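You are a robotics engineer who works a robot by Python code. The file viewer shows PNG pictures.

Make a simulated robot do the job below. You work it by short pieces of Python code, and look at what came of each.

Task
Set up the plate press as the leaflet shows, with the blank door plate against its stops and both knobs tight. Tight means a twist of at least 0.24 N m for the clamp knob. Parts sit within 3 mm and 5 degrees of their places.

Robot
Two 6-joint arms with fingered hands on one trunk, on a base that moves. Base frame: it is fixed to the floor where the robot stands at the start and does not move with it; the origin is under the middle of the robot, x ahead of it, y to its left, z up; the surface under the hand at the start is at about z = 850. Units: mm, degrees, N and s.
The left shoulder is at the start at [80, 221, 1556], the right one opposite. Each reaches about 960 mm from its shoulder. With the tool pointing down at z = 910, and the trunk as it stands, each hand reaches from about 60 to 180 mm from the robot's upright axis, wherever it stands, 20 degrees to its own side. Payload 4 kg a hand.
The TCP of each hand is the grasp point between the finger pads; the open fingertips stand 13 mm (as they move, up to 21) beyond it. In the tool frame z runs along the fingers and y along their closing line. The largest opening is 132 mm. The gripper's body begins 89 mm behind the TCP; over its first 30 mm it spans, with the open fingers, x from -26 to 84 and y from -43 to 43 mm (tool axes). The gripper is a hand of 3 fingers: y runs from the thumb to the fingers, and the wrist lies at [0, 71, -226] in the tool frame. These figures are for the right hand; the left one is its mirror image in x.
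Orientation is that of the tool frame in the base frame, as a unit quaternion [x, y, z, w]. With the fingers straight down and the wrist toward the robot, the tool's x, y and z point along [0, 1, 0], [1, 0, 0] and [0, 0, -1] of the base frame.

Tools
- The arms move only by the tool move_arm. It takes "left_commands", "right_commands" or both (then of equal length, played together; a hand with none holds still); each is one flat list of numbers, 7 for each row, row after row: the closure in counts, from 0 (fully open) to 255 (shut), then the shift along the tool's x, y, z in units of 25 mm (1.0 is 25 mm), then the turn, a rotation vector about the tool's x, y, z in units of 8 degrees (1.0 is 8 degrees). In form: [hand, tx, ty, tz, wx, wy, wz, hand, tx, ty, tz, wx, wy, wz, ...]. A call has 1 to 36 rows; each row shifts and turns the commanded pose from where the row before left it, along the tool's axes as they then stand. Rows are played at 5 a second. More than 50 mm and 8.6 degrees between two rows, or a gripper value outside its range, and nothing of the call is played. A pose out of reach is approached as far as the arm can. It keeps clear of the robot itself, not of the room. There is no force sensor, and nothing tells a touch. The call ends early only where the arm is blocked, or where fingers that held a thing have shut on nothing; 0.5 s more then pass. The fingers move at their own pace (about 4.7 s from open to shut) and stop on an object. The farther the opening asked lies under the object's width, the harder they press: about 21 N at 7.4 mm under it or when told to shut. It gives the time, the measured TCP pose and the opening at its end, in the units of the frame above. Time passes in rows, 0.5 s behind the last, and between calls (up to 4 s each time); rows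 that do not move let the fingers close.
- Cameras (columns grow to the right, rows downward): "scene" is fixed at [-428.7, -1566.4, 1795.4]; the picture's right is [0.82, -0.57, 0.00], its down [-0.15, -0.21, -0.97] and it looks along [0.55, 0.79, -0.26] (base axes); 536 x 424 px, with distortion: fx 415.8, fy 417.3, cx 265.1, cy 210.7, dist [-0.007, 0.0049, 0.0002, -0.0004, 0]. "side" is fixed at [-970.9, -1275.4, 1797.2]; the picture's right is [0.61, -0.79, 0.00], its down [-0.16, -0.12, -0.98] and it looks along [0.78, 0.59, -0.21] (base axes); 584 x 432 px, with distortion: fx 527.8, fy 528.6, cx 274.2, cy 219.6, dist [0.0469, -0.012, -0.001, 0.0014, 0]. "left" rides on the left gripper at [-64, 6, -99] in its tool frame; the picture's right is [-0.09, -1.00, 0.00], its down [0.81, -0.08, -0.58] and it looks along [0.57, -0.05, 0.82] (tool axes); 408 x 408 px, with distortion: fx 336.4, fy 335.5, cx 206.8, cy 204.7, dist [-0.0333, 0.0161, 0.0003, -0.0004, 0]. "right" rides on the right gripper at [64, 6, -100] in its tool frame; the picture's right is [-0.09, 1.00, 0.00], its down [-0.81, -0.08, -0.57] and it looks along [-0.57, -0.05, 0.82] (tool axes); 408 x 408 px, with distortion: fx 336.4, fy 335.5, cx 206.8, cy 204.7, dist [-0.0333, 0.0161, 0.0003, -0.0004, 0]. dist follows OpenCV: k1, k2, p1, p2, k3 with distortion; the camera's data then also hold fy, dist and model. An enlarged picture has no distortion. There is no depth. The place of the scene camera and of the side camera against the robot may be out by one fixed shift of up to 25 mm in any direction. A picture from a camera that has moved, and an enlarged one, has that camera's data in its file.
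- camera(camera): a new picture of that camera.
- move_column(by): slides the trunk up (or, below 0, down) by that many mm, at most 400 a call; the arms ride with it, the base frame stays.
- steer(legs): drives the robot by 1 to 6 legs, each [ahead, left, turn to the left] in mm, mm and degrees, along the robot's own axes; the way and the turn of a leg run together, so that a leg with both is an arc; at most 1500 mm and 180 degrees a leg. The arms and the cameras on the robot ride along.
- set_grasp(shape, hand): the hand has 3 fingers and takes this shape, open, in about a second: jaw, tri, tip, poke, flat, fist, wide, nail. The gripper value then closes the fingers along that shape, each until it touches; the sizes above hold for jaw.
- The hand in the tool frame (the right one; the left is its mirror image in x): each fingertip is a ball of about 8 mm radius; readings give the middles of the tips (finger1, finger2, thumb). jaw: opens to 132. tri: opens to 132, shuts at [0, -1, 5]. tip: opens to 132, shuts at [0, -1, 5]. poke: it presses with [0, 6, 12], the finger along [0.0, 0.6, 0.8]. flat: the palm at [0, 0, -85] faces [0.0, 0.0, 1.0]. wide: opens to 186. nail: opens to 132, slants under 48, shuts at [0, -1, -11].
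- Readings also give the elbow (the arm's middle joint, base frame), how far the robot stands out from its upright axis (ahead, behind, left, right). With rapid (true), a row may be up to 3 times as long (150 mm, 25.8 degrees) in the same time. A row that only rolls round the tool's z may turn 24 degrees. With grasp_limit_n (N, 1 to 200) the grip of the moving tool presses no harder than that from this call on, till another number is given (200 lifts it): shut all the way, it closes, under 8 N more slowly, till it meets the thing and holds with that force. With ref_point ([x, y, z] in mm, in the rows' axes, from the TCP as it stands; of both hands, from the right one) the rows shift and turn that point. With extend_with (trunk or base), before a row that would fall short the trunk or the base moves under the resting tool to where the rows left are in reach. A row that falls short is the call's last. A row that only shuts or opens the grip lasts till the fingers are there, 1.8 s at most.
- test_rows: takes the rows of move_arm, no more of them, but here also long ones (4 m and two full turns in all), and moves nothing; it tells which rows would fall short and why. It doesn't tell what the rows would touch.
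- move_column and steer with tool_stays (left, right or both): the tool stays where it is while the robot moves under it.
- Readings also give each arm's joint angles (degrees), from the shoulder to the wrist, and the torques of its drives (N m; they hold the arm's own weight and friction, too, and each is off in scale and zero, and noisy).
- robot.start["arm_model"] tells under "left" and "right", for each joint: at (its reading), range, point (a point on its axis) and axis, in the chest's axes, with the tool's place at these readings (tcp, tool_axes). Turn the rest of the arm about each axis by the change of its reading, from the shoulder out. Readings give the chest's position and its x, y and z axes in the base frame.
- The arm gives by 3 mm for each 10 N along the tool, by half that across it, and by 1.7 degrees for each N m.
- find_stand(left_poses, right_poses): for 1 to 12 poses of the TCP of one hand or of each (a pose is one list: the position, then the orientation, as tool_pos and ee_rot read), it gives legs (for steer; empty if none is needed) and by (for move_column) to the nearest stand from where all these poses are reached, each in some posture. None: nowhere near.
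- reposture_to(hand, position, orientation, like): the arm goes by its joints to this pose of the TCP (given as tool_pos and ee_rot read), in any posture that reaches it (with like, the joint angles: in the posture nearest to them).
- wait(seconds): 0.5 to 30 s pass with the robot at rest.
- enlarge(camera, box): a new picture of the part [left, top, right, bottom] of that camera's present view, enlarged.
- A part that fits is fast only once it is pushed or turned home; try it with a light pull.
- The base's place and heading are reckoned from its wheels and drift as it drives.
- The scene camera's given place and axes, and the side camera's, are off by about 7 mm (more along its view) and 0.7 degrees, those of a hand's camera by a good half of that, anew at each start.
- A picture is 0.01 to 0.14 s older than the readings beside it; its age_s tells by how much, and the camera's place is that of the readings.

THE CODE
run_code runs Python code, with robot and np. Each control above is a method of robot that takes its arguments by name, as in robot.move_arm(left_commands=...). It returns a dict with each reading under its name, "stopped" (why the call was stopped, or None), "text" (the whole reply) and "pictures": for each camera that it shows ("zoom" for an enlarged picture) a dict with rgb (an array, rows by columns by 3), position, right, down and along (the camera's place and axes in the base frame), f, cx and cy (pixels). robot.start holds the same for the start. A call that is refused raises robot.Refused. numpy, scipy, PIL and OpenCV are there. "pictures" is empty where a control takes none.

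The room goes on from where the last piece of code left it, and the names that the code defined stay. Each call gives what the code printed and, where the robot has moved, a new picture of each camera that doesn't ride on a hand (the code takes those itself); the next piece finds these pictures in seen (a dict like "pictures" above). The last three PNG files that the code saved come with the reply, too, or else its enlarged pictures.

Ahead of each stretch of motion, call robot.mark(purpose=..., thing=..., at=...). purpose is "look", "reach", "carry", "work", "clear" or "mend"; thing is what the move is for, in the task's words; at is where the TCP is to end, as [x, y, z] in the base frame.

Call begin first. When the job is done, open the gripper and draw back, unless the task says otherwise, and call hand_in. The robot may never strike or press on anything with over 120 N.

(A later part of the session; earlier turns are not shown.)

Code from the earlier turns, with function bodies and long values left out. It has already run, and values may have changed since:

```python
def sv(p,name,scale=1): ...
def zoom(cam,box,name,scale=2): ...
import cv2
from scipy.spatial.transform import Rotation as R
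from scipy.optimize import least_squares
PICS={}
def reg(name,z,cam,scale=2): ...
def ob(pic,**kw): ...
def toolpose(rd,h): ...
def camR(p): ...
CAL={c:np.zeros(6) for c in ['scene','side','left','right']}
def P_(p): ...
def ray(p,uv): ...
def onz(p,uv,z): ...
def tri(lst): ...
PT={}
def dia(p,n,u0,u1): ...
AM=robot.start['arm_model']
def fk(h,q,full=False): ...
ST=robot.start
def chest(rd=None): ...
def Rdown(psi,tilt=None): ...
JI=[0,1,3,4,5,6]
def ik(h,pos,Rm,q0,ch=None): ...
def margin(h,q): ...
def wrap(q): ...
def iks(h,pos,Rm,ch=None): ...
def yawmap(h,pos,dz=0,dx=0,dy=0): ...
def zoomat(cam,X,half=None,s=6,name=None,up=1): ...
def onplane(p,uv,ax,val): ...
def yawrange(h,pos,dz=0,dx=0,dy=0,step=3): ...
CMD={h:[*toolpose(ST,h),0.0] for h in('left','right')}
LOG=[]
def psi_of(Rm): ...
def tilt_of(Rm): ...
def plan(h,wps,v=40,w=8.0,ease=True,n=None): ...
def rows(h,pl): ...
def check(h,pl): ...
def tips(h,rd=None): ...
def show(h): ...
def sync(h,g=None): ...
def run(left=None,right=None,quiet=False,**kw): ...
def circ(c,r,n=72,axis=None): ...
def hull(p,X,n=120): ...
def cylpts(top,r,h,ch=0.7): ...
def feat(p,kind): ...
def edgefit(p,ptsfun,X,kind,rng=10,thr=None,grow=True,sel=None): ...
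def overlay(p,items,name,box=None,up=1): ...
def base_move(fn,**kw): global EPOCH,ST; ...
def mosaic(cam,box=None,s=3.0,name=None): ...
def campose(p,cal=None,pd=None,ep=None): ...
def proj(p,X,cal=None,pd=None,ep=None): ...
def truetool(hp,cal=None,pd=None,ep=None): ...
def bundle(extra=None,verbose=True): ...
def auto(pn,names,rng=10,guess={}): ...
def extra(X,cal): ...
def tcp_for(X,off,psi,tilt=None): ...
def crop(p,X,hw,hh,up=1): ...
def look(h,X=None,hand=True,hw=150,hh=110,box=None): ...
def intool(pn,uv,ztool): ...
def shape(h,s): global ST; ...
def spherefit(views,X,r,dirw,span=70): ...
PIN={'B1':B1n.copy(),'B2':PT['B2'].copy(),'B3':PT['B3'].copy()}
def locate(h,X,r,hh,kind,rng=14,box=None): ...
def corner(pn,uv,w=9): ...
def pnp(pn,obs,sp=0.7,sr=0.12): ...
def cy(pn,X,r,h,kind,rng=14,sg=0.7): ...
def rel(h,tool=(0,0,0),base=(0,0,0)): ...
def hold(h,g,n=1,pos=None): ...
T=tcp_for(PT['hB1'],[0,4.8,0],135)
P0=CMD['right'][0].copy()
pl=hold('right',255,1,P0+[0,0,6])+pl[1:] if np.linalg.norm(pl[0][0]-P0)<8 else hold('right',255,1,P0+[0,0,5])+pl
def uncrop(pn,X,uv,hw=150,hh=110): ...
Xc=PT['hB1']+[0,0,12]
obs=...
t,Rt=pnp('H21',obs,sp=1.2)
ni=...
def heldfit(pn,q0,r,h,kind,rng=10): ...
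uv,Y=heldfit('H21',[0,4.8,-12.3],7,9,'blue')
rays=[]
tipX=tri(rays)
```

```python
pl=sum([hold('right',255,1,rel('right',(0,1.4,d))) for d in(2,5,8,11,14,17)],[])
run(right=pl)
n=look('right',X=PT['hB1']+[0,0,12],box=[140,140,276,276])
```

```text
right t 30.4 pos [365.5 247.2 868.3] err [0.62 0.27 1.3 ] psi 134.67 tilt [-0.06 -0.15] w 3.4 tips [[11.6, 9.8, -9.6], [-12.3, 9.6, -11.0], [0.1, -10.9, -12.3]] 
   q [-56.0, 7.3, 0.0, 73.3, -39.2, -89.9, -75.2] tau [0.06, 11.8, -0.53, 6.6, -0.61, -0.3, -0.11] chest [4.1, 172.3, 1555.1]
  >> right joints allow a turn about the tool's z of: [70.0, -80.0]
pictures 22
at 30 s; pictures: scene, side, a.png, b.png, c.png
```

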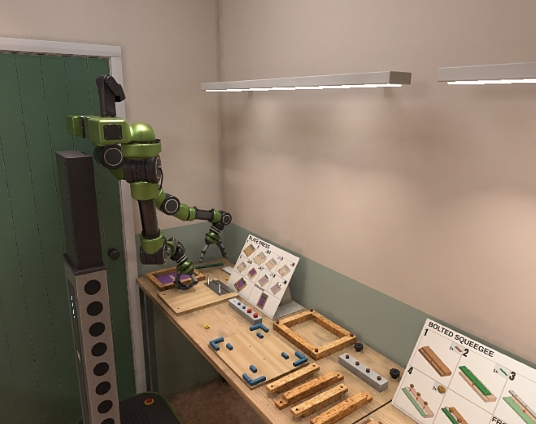

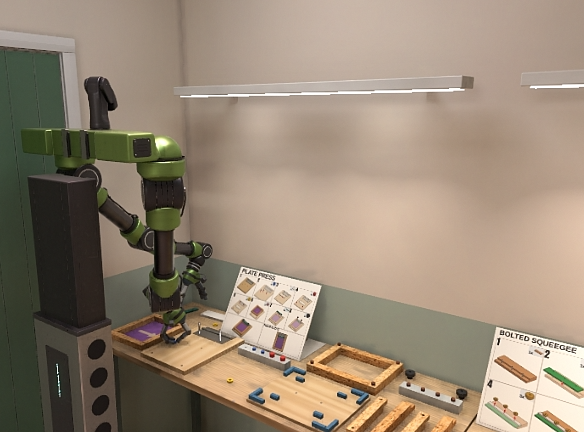

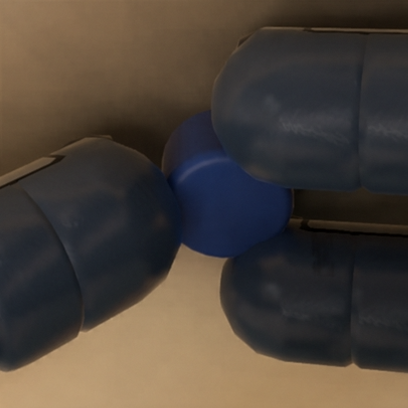

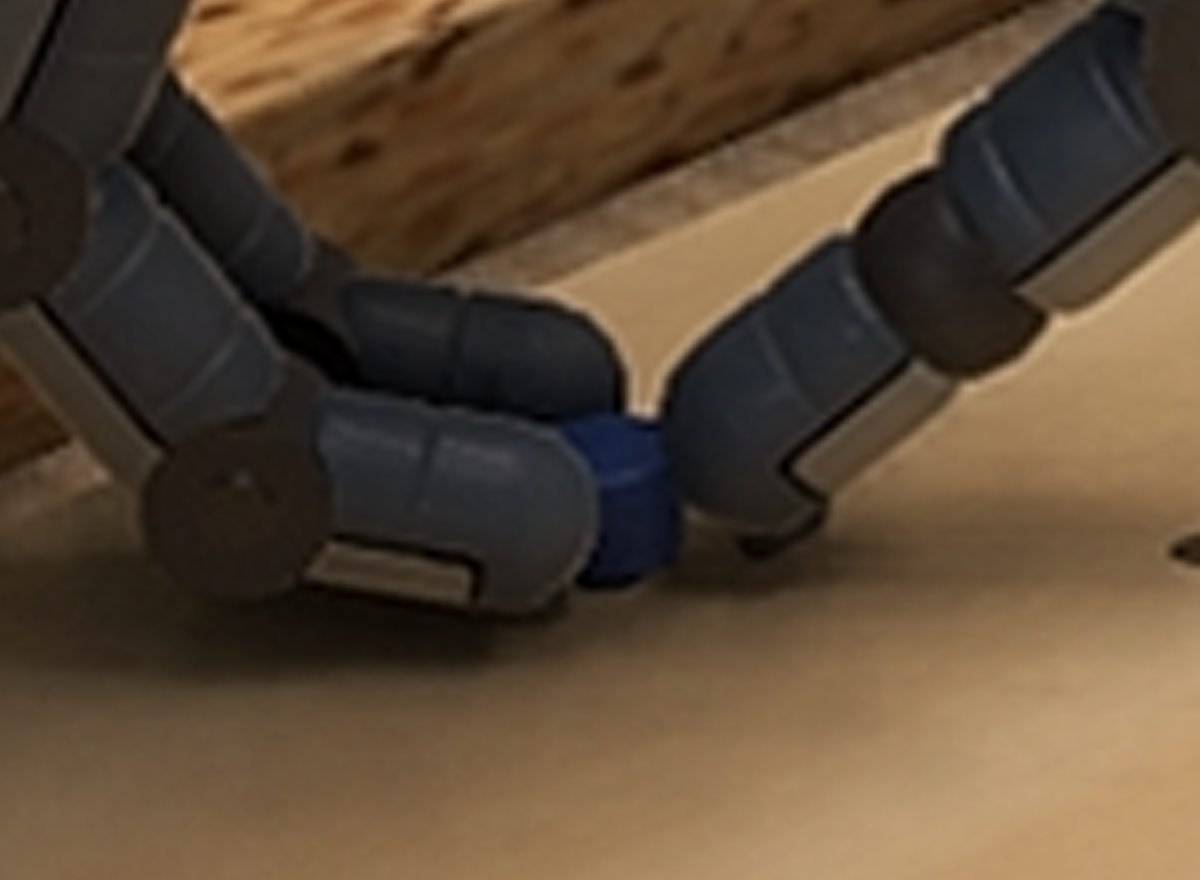

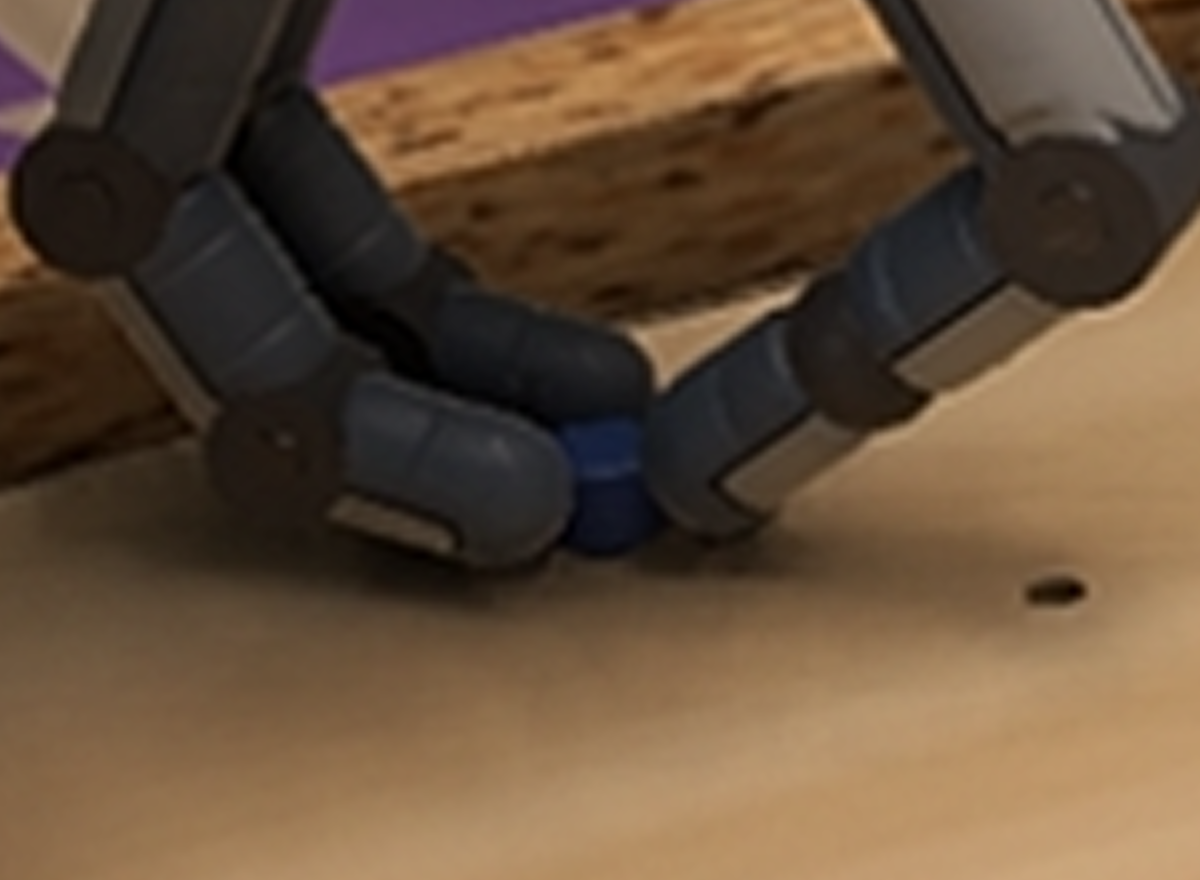

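```python
B=rel('right',(0,0.3,3.4))
run(right=hold('right',255,2,B))
robot.mark(purpose='clear',thing='first blue stop pin',at=[float(B[0]),float(B[1]),885])
run(right=hold('right',218,1)+plan('right',[(B+[0,0,20],None,218)],v=12,ease=False)[:0]+hold('right',218,1,B+[0,0,6])+hold('right',218,1,B+[0,0,20]))
n=look('right',X=PT['hB1']+[0,0,12],box=[140,110,276,246])
def seat(n,hole,r,h,kind,hand=False):
    X=hole+[0,0,h]; out=[]
    for c in 'DC':
        pn=f'{c}{n}'; uv,dr,ni,Y=edgefit(pn,lambda X:cylpts(X,r,h),X,kind,rng=6); o,Rm=campose(PICS[pn]); d=(Y-X)
        v=(X-o)/np.linalg.norm(X-o); e=np.cross(v,[0,0,1]); e/=np.linalg.norm(e); u=np.cross(e,v)
        print(pn,'sideways %.2f  up %.2f  dr %.2f inl %d'%(d@e,d@u/u[2],dr,ni))
seat(n,PT['hB1'],7,9,'blue')
```

```text
right t 31.0 pos [364.9 247.  865.6] err [ 0.23 -0.14  2.  ] psi 134.67 tilt [-0.06 -0.15] w 3.8 tips [[12.4, 10.3, -11.7], [-11.9, 8.4, -11.2], [0.1, -10.9, -12.3]] 
   q [-56.1, 7.3, 0.0, 72.9, -39.3, -89.6, -74.9] tau [-0.46, 10.56, -0.58, 5.24, -0.16, -0.21, -0.09] chest [4.2, 172.3, 1555.2]
  >> right joints allow a turn about the tool's z of: [260.0, -80.0]
right t 33.1 pos [363.6 246.5 885.8] err [-1.07 -0.64  2.2 ] psi 134.67 tilt [-0.11 -0.04] w 20.2 tips [[12.1, 18.4, -11.1], [-11.8, 17.9, -10.8], [0.3, -19.1, -12.2]] 
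   q [-56.0, 6.5, 0.0, 77.1, -39.3, -92.3, -77.1] tau [0.03, 12.26, -0.58, 6.81, -0.62, -0.34, -0.13] chest [4.2, 172.4, 1555.1]
  >> right joints allow a turn about the tool's z of: [50.0, -80.0]
pictures 23
D23 sideways -0.34  up 1.38  dr -0.41 inl 121
C23 sideways -0.38  up 1.35  dr -0.40 inl 120
at 33 s; pictures: scene, side, a.png, b.png, c.png
```

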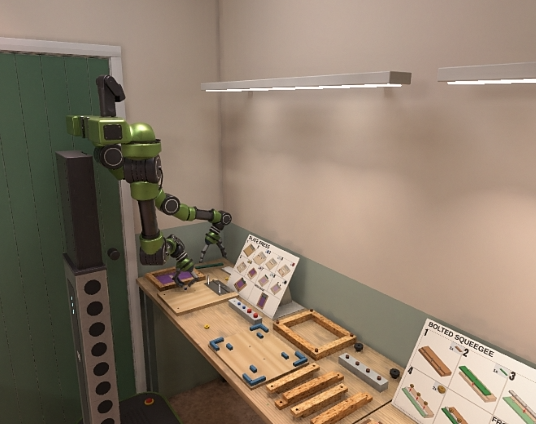

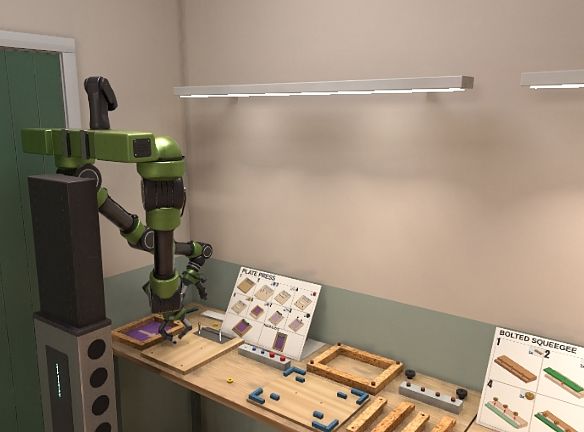

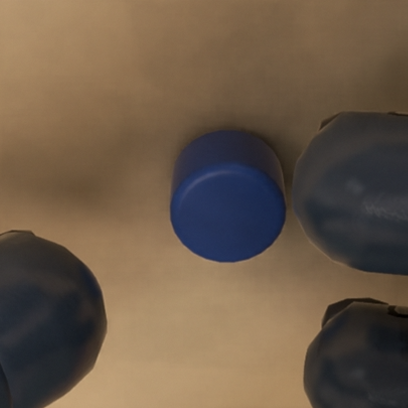

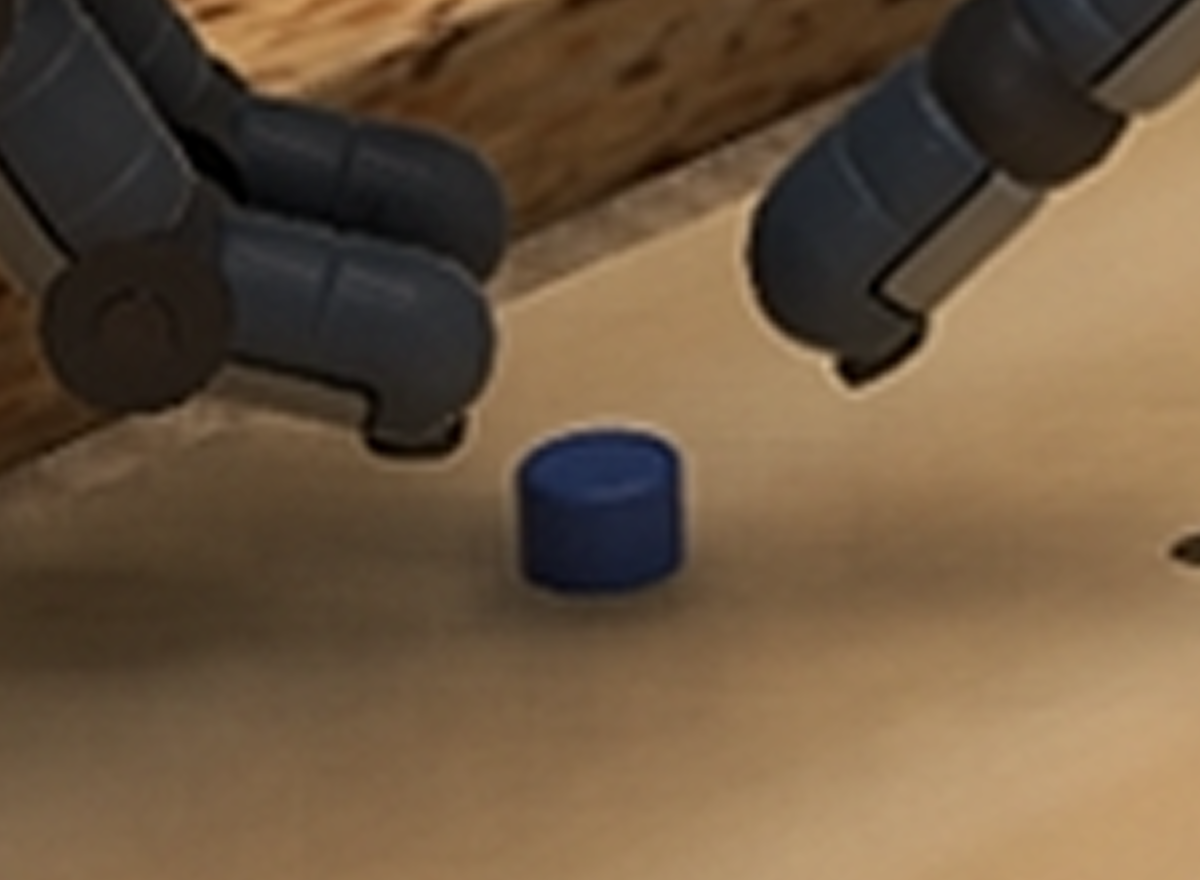

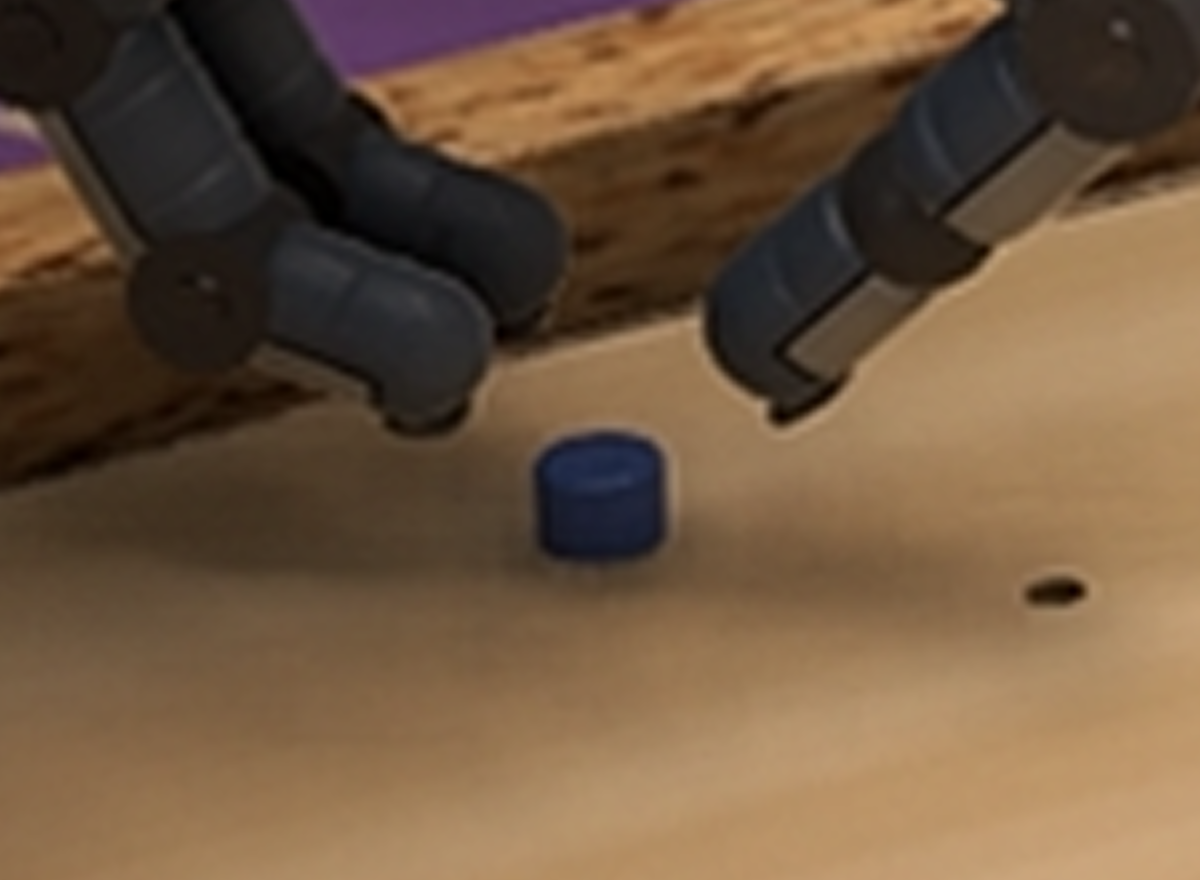

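```python
def jac(h,rd):
    q=np.array(rd[h+'_joint angles']); m=AM[h]; p,_=fk(h,q); Rm_=np.eye(3); t=np.zeros(3); J=[]; c,C=chest(rd)
    for i in JI:
        a=np.array(m['axis'][i]); a=a/np.linalg.norm(a); pp=np.array(m['point'][i]); aw=Rm_@a; pw=Rm_@pp+t; J.append(np.r_[C@np.cross(aw,p-pw)/1000,C@aw])
        Ri=R.from_rotvec(a*np.radians(q[i]-m['at'][i])).as_matrix(); t=t+Rm_@(pp-Ri@pp); Rm_=Rm_@Ri
    return np.array(J)
def force(h,ref,rd=None):
    rd=rd or ST; d=(np.array(rd[h+'_joint torques'])-np.array(ref[h+'_joint torques']))[JI]; w=1/np.array([.3,.5,.25,.08,.08,.04])
    return -np.linalg.lstsq(jac(h,rd)[:,:3]*w[:,None],d*w,rcond=None)[0]
print('force while seating in the grip',force('right',LOG[-3],LOG[-2]))
ref=LOG[-1]
T=tcp_for(PT['hB1'],[0,-18.5,0],135)+[0.3,0,0]
robot.mark(purpose='work',thing='first blue stop pin',at=[float(T[0]),float(T[1]),870])
T[2]=878
run(right=plan('right',[(T+[2,-2,4],),(T,)],v=14)+sum([hold('right',218,1,[T[0],T[1],z]) for z in(874,871,868,868)],[]))
print(force('right',ref))
n=look('right',X=PT['hB1']+[0,0,12],box=[100,140,236,276]); seat(n,PT['hB1'],7,9,'blue')
```

```text
force while seating in the grip [ 0.58 -0.61  4.06]
right t 34.5 pos [351.1 259.6 874.9] err [ 1.4  -2.81  6.9 ] psi 134.56 tilt [-0.23 -0.34] w 20.8 tips [[12.1, 18.4, -11.1], [-11.8, 17.9, -10.8], [0.6, -18.5, -13.7]] 
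   q [-59.0, 7.9, 0.0, 73.3, -39.1, -92.4, -73.2] tau [-1.47, 9.25, -0.52, 3.32, 1.15, 0.65, 0.1] chest [3.3, 171.8, 1555.1]
  >> right joints allow a turn about the tool's z of: [70.0, -90.0]
[ 1.31 -4.62 14.06]
pictures 24
D24 sideways -0.20  up 0.22  dr -0.46 inl 93
C24 sideways -0.20  up 0.09  dr -0.59 inl 99
at 35 s; pictures: scene, side, a.png, b.png, c.png
```

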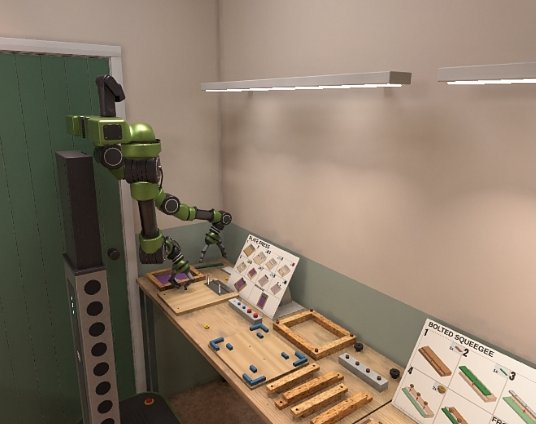

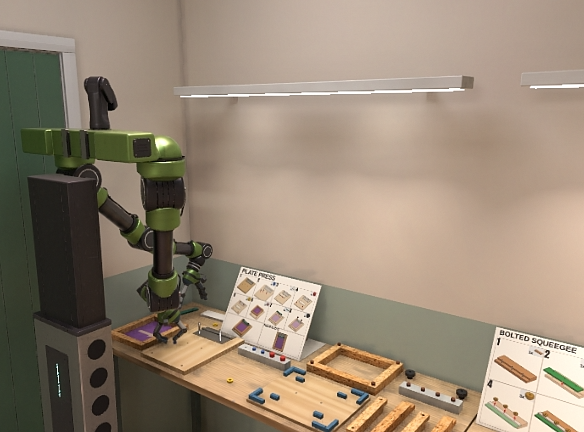

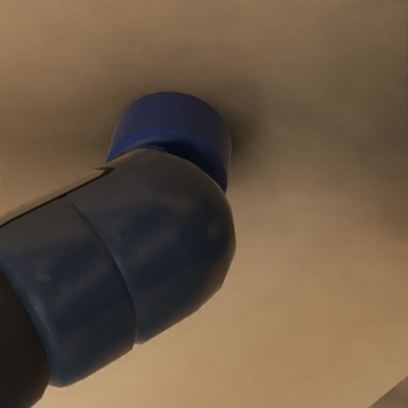

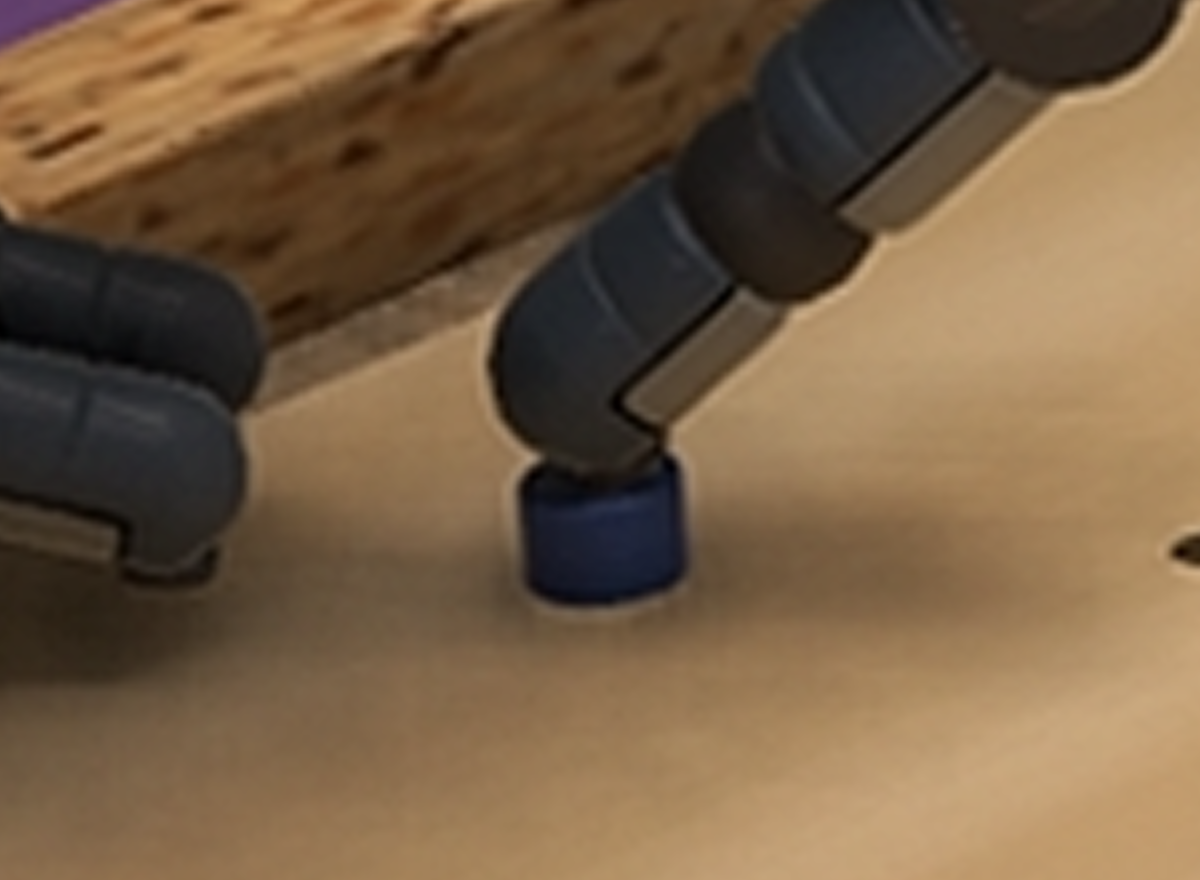

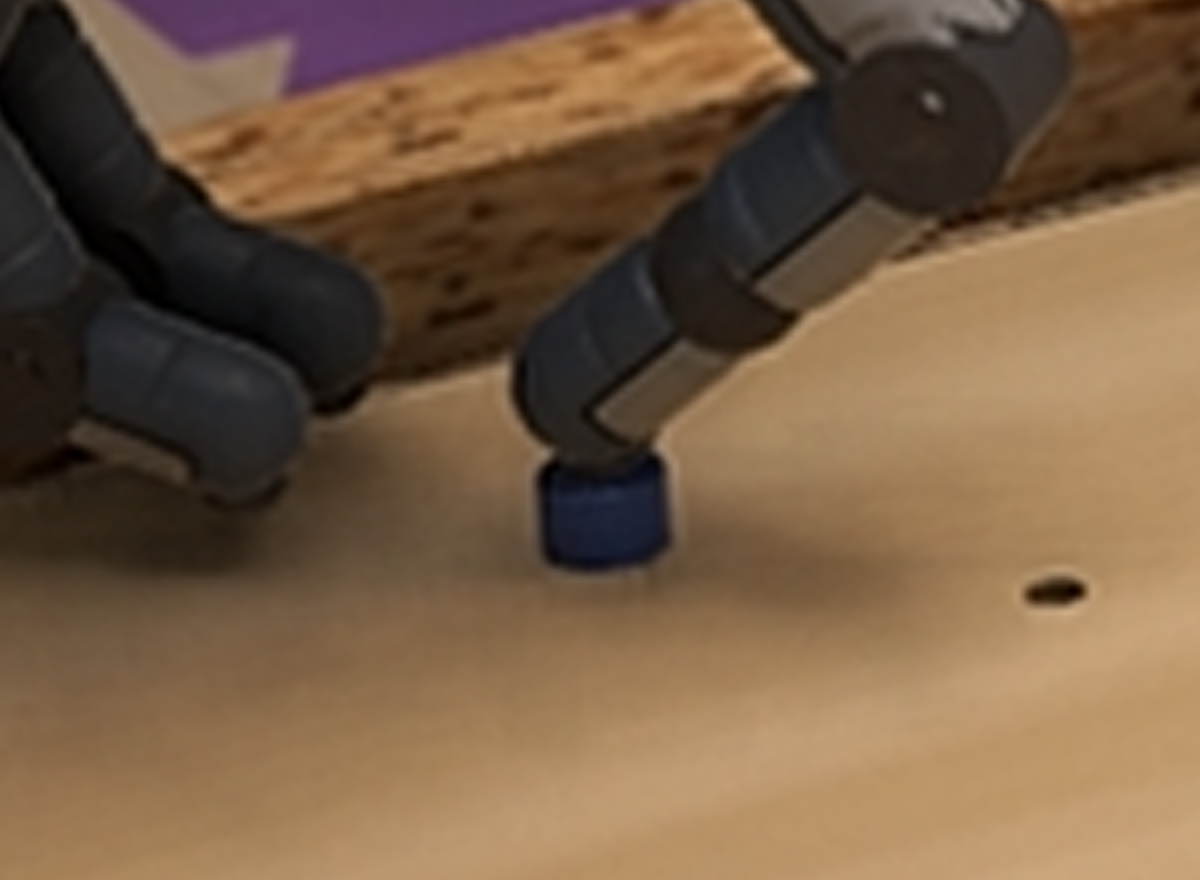

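```python
def goto_pin(X,yp=4.3,g=220,off=(1.0,-1.8,0)):
    T=tcp_for(X,[0,yp,0],135)-np.array(off); T[2]=881.5
    robot.mark(purpose='reach',thing=THING,at=[float(T[0]),float(T[1]),877])
    P0=CMD['right'][0].copy()
    wps=[(P0+[0,0,20],135,g),([400,min(P0[1]-20,90),922],),(T+[-14,6,36],),(T+[0,0,16],),(T,)]
    if P0[0]<300: wps[1]=((P0+T)/2+[0,0,55],)
    run(right=plan('right',wps,v=32)+hold('right',g,1,T))
THING='second blue stop pin'
goto_pin(PIN['B2'])
n=look('right',X=PIN['B2'])
pn=f'H{n}'
obs=[cy(pn,PIN['B2'],7,9,'blue',18),cy(pn,PIN['B3'],7,9,'blue',20)]
t,Rt=pnp(pn,obs); q=(PIN['B2']-t)@Rt; print(q)
zoomat('side',PT['hB1'],up=2,name='D900'); zoomat('scene',PT['hB1'],up=2,name='C900'); seat(900,PT['hB1'],7,9,'blue')
```

```text
right t 39.0 pos [493.3 -63.8 881.8] err [-0.17 -0.4   0.3 ] psi 134.82 tilt [0. 0.] w 17.5 tips [[11.7, 17.2, -10.9], [-11.4, 16.6, -10.8], [-0.3, -18.0, -11.8]] 
   q [-5.7, -2.0, 0.0, 86.5, -34.7, -61.5, -118.3] tau [-0.42, 8.83, -0.66, 7.52, -0.61, -0.02, -0.05] chest [3.6, 171.4, 1555.3]
  >> right joints allow a turn about the tool's z of: [100.0, -30.0]
pictures 25
pnp H25 pd [ 0.62 -0.88 -0.15  0.05  0.04 -0.01] res [ 0.13 -0.12 -0.06  0.03] 
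  true tool [492.18 -63.84 881.37] minus reading [-1.12 -0.04 -0.43] psi 134.85 [-0.01  0.05]
[-0.64  1.72 -7.67]
D900 sideways -0.04  up 0.17  dr -0.42 inl 121
C900 sideways -0.04  up 0.19  dr -0.36 inl 121
at 39 s; pictures: scene, side, a.png, b.png, c.png
```

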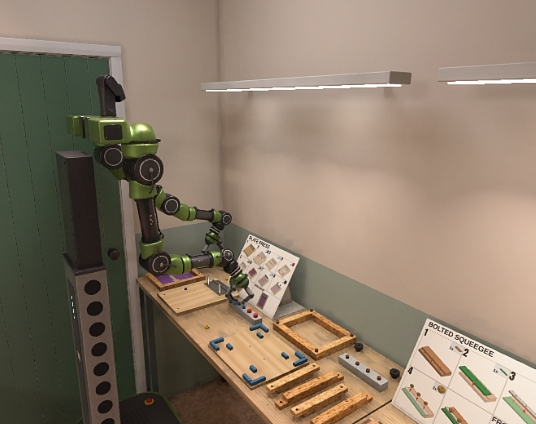

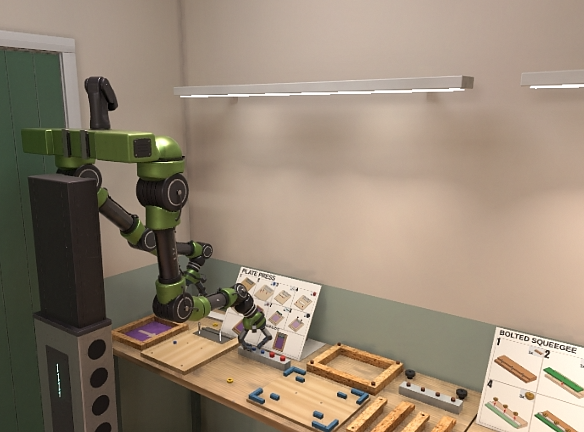

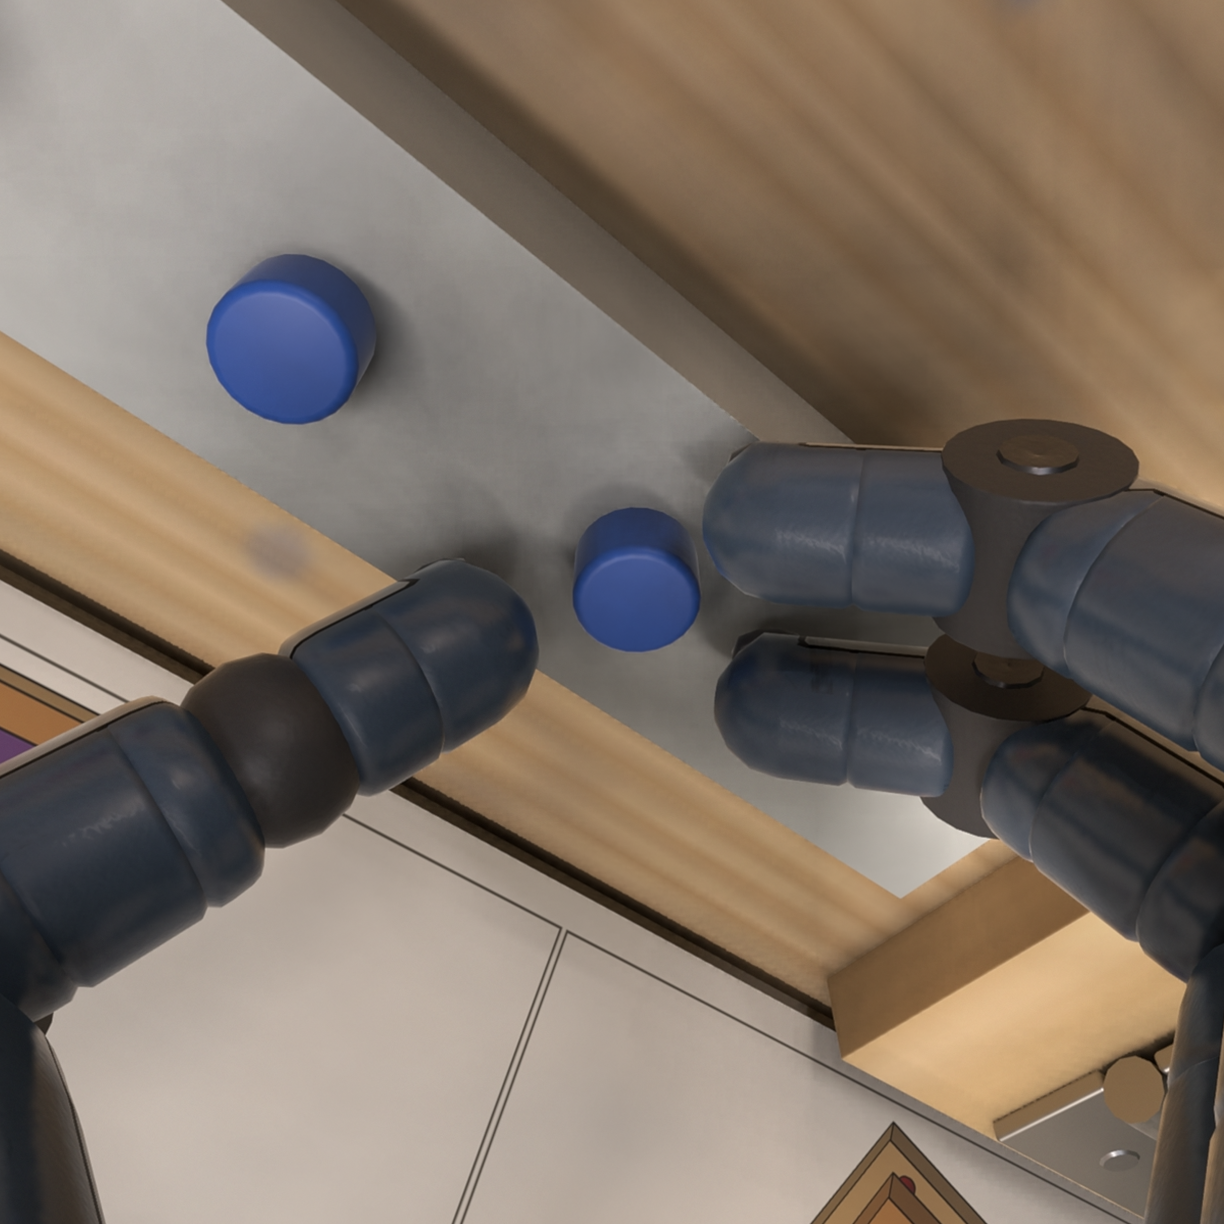

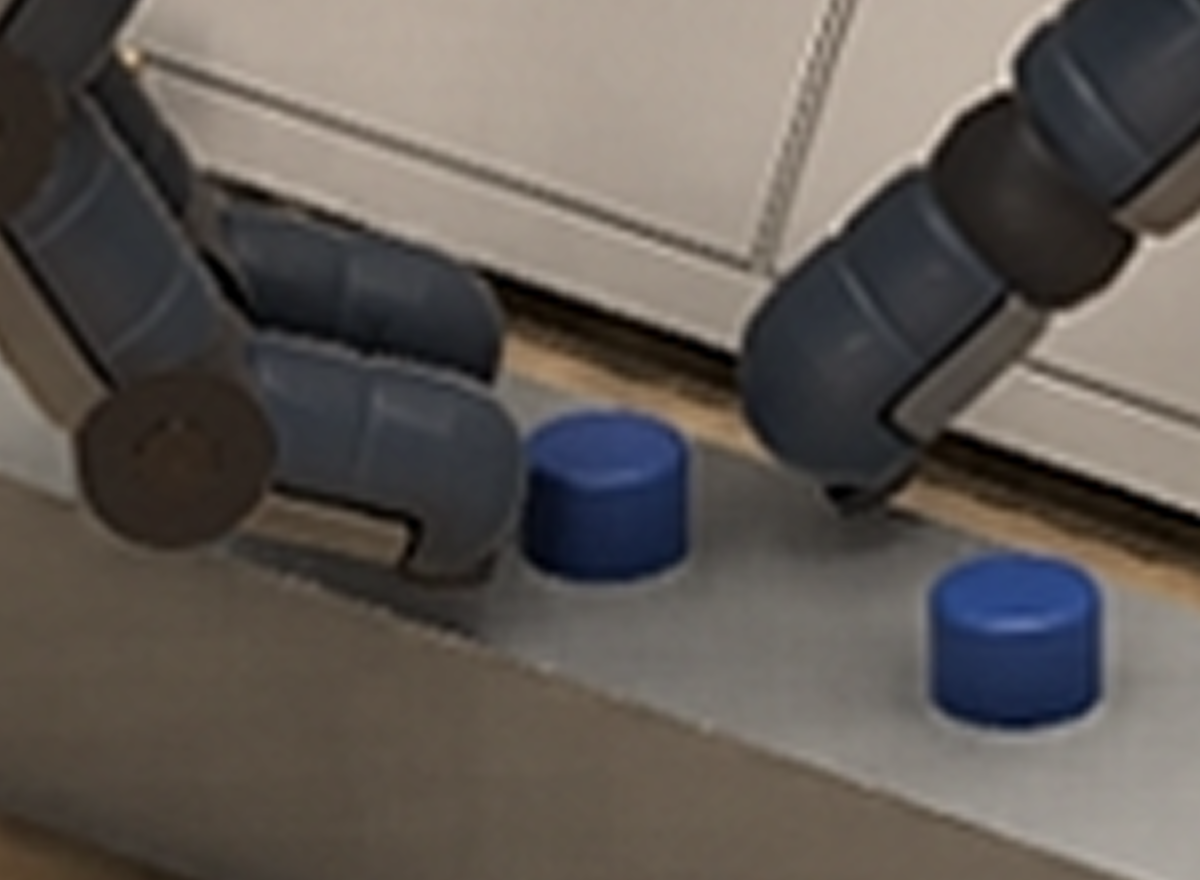

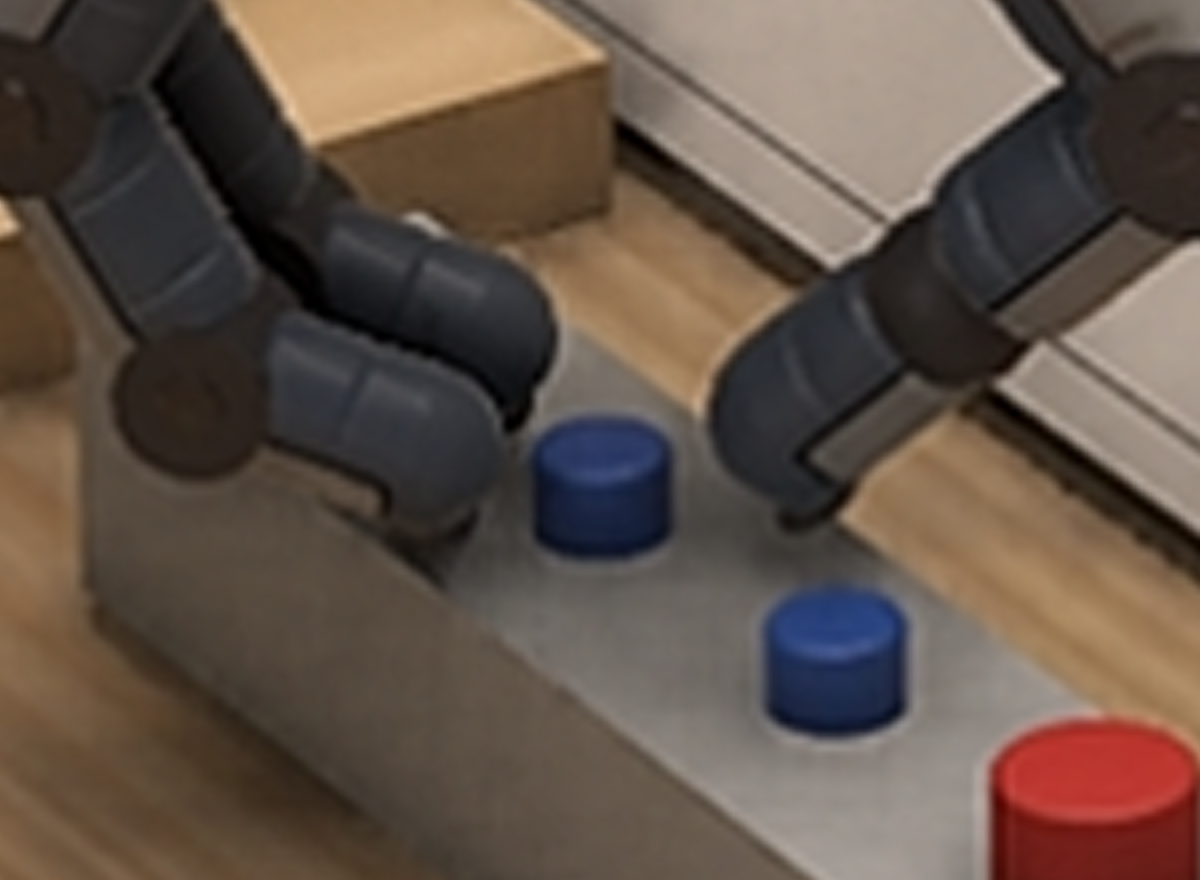

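```python
for k,p in PICS.items():
    if p['cam'] in('left','right') and 'st' in p:
        t,Rt=toolpose(p['st'],p['cam']); print(k,(p['position']-t)@Rt,np.degrees(R.from_matrix(Rt.T@camR(p)).as_rotvec()))
for i in range(3): print(robot.camera(camera='right')['pictures']['right']['position'])
print(PICS['H25']['position'])
```

```text
R2 [  62.83    5.44 -100.47] [-26.5  -29.04  91.94]
L1 [-63.59   5.83 -97.84] [-26.6   29.25 -91.95]
H11 [ 65.18   5.75 -99.13] [-26.43 -29.05  91.97]
H12 [ 63.48   7.31 -99.92] [-26.33 -29.17  92.15]
H13 [ 63.23   6.74 -99.54] [-26.44 -28.97  92.07]
H14 [ 62.97   2.72 -98.42] [-26.45 -29.17  92.06]
H15 [ 64.04   5.61 -99.32] [-26.47 -29.08  92.  ]
H16 [ 64.12   5.54 -99.32] [-26.47 -29.07  92.02]
H17 [  63.95    6.96 -100.9 ] [-26.49 -29.09  91.99]
H18 [  63.95    6.96 -100.9 ] [-26.49 -29.09  91.99]
H19 [  63.97    5.54 -100.32] [-26.43 -29.    92.06]
H20 [ 63.81   6.11 -97.8 ] [-26.41 -29.05  91.95]
H21 [ 63.72   6.52 -97.64] [-26.65 -29.16  91.95]
H22 [ 64.42   6.01 -99.59] [-26.5  -28.96  92.02]
H23 [ 62.61   3.7  -97.06] [-26.55 -29.17  91.92]
H24 [ 63.99   7.02 -97.54] [-26.46 -29.16  91.94]
H25 [  63.37    5.03 -100.4 ] [-26.52 -29.11  92.03]
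[ 444.8 -104.9  982.2]
[ 444.8 -104.9  982.2]
[ 444.8 -104.9  982.2]
[ 444.8 -104.9  982.2]
at 39 s; pictures: none, as the robot has not moved
```

```python
MOUNT={}
t,Rt=toolpose(PICS['H16']['st'],'right'); MOUNT['right']=((PICS['H16']['position']-t)@Rt,Rt.T@camR(PICS['H16']))
MOUNT['left']=(np.array([-63.9,5.7,-99.2]),R.from_rotvec(np.radians([-26.47,29.07,-92.02])).as_matrix())
def truetool(hp,cal=None,pd=None,ep=None):
    p=P_(hp); h=p['cam']; m,Rm=MOUNT[h]; c=(cal or CAL)[h]
    m=m+Rm@c[:3]; Rm=Rm@cv2.Rodrigues(np.radians(c[3:]))[0]
    o1,R1=campose(p,cal,pd,ep); Rt=R1@Rm.T; return o1-Rt@m,Rt
t,Rt=truetool('H18'); print('first pin was',(PIN['B1']-t)@Rt,t)
t,Rt=truetool('H25'); q=(PIN['B2']-t)@Rt; print(q,t)
def grip_pin(q,yp=2.9,ztop=-12.6,g0=220,f=5):
    d=q-[0,yp,ztop]; print('step',d)
    A=rel('right',(d[0],d[1],d[2]-3.3)); B=rel('right',d)
    ref=ST
    run(right=hold('right',g0,1,A)+hold('right',g0,2,B)+hold('right',255,3,B),grasp_limit_n=f); print(force('right',ref))
grip_pin(q)
robot.mark(purpose='carry',thing=THING,at=[400,209,866])
run(right=plan('right',[(rel('right',base=(0.3,-0.3,7)),)],v=4))
n=look('right',X=PIN['B2'],box=[140,140,276,276])
```

```text
first pin was [-0.53  5.07 -7.03] [495.56 -23.31 882.02]
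[ 0.19  2.22 -6.54] [493.12 -63.6  882.51]
step [ 0.19 -0.68  6.06]
right t 41.0 pos [493.7 -65.3 876.9] err [-0.11 -1.28  1.46] psi 134.82 tilt [-0.02 -0.26] w 4.5 tips [[12.1, 10.1, -11.1], [-12.1, 9.7, -11.3], [-0.3, -11.0, -13.3]] 
   q [-5.5, -1.7, 0.0, 85.3, -35.0, -60.5, -117.9] tau [-0.35, 7.63, -0.51, 5.72, -0.18, -0.11, -0.08] chest [3.5, 171.4, 1555.3]
  >> right joints allow a turn about the tool's z of: [110.0, -30.0]
[ 0.03 -0.44  4.51]
right t 41.9 pos [492.7 -65.7 883.4] err [-1.41 -1.38  0.96] psi 134.82 tilt [0. 0.] w 4.3 tips [[11.7, 10.6, -10.0], [-12.1, 9.7, -11.3], [-0.3, -11.0, -13.3]] 
   q [-5.4, -1.9, 0.0, 86.6, -34.6, -61.4, -118.7] tau [0.13, 9.2, -0.55, 7.48, -0.44, -0.01, -0.14] chest [3.5, 171.4, 1555.3]
  >> right joints allow a turn about the tool's z of: [100.0, -30.0]
pictures 26
at 42 s; pictures: scene, side, a.png, b.png, c.png
```

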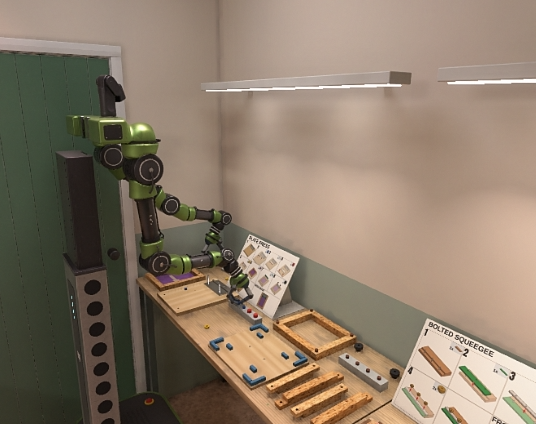

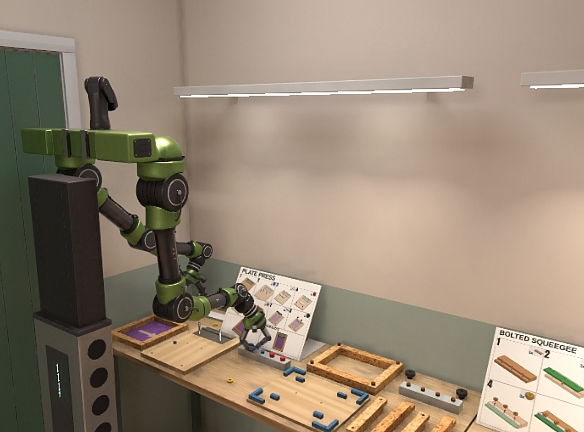

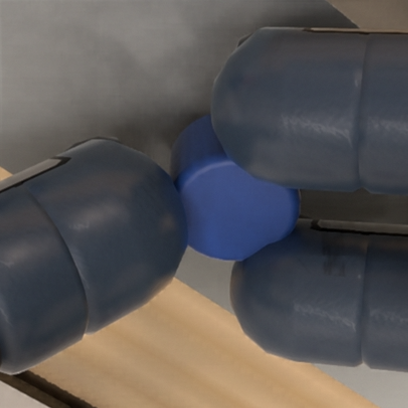

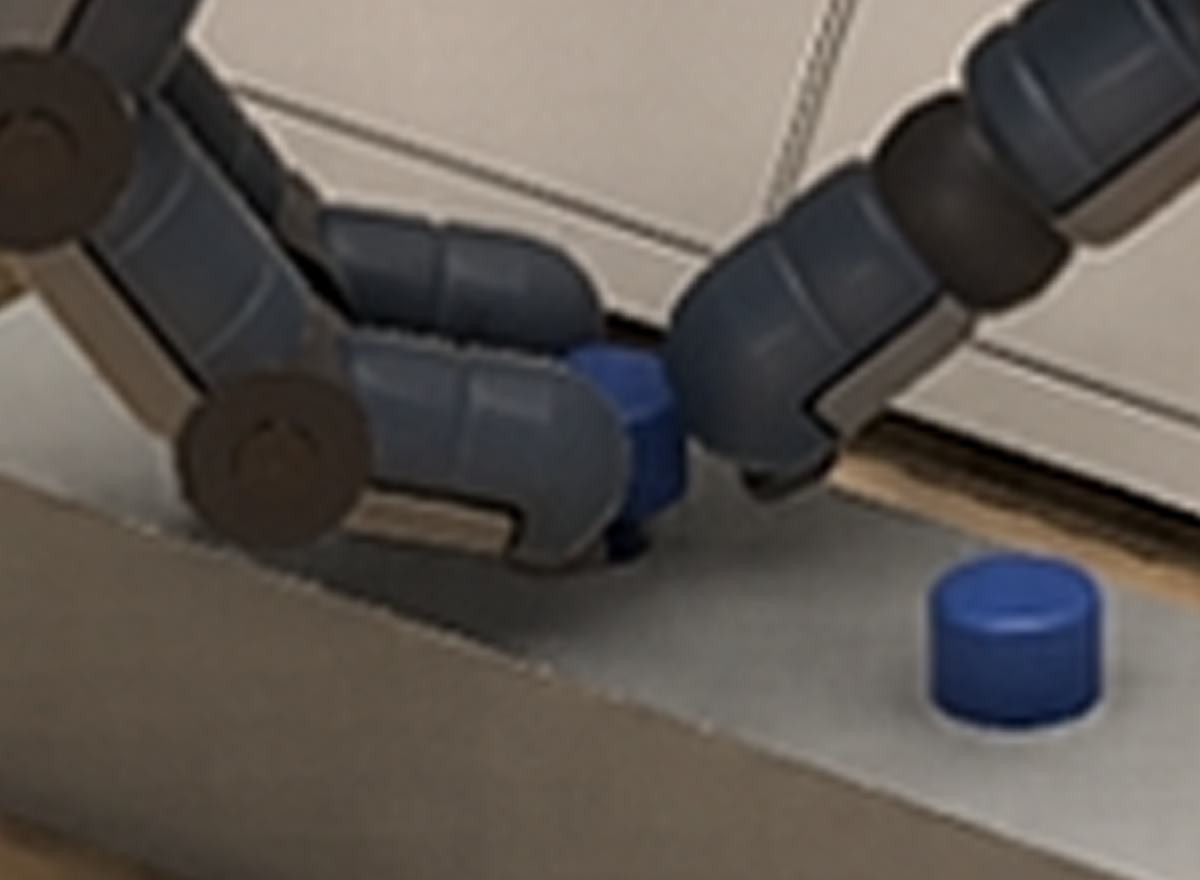

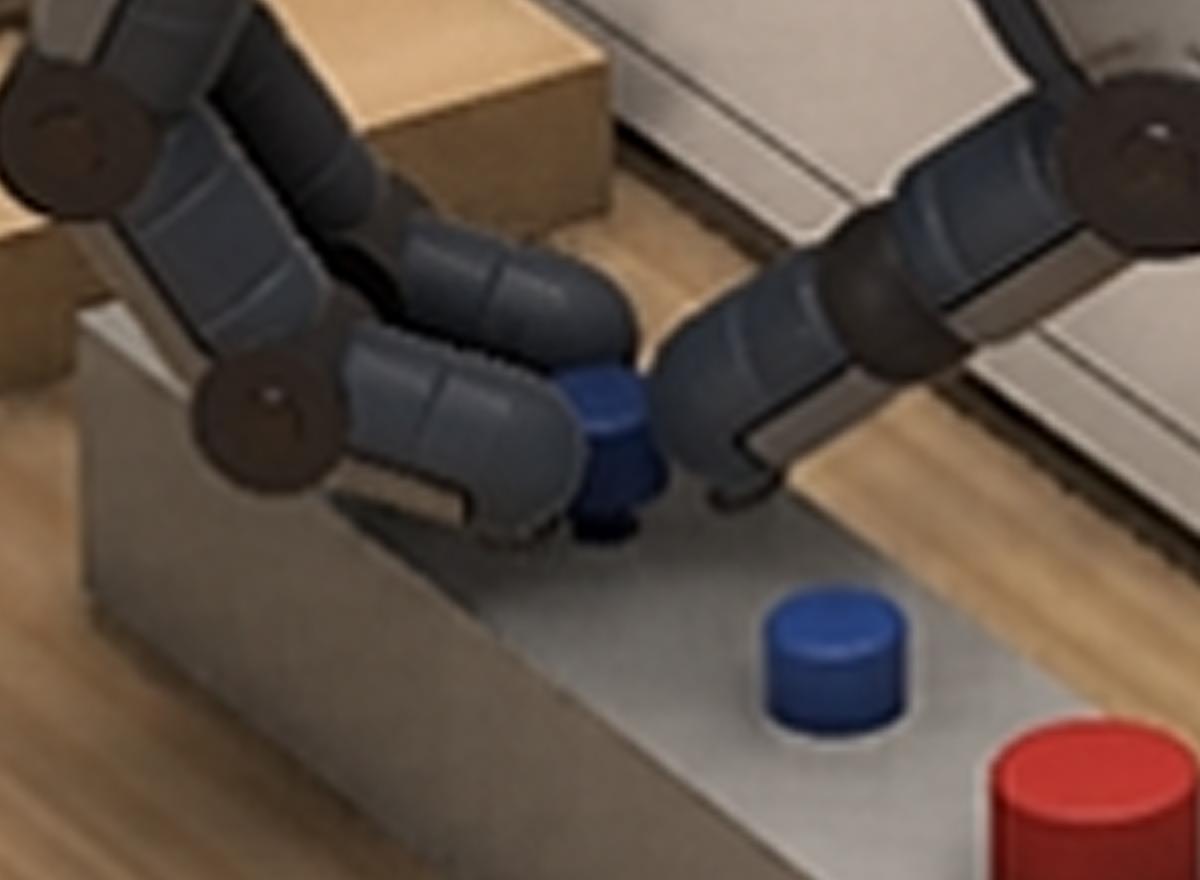

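```python
def carry_pin(hole,psi,yp=4.3,zh=884,via=None):
    T=tcp_for(hole,[0,yp,0],psi); T[2]=zh; P0=CMD['right'][0].copy()
    wps=[(P0+[0,0,22],)]+(via or [([425,20,922],(135+psi)/2),(T+[-2,-12,24],psi)])+[(T,psi)]
    pl=plan('right',wps,v=28); pl=hold('right',255,1,P0+[0,0,4])+pl
    run(right=pl+hold('right',255,1,T)[:0]+[pl[-1]])
carry_pin(PT['hB2'],172)
n=look('right',X=PT['hB2']+[0,0,12])
```

```text
right t 45.6 pos [400.5 211.5 884.8] err [-0.57  0.1   0.8 ] psi 172.13 tilt [0.02 0.32] w 3.9 tips [[12.2, 9.2, -11.6], [-12.1, 9.7, -11.3], [0.1, -10.7, -12.1]] 
   q [-47.2, -1.4, 0.0, 86.4, -35.6, -64.4, -115.0] tau [0.01, 9.76, -0.49, 7.02, -0.49, 0.11, -0.06] chest [4.0, 172.0, 1555.4]
  >> right joints allow a turn about the tool's z of: [100.0, -40.0]
pictures 27
at 46 s; pictures: scene, side, a.png, b.png, c.png
```

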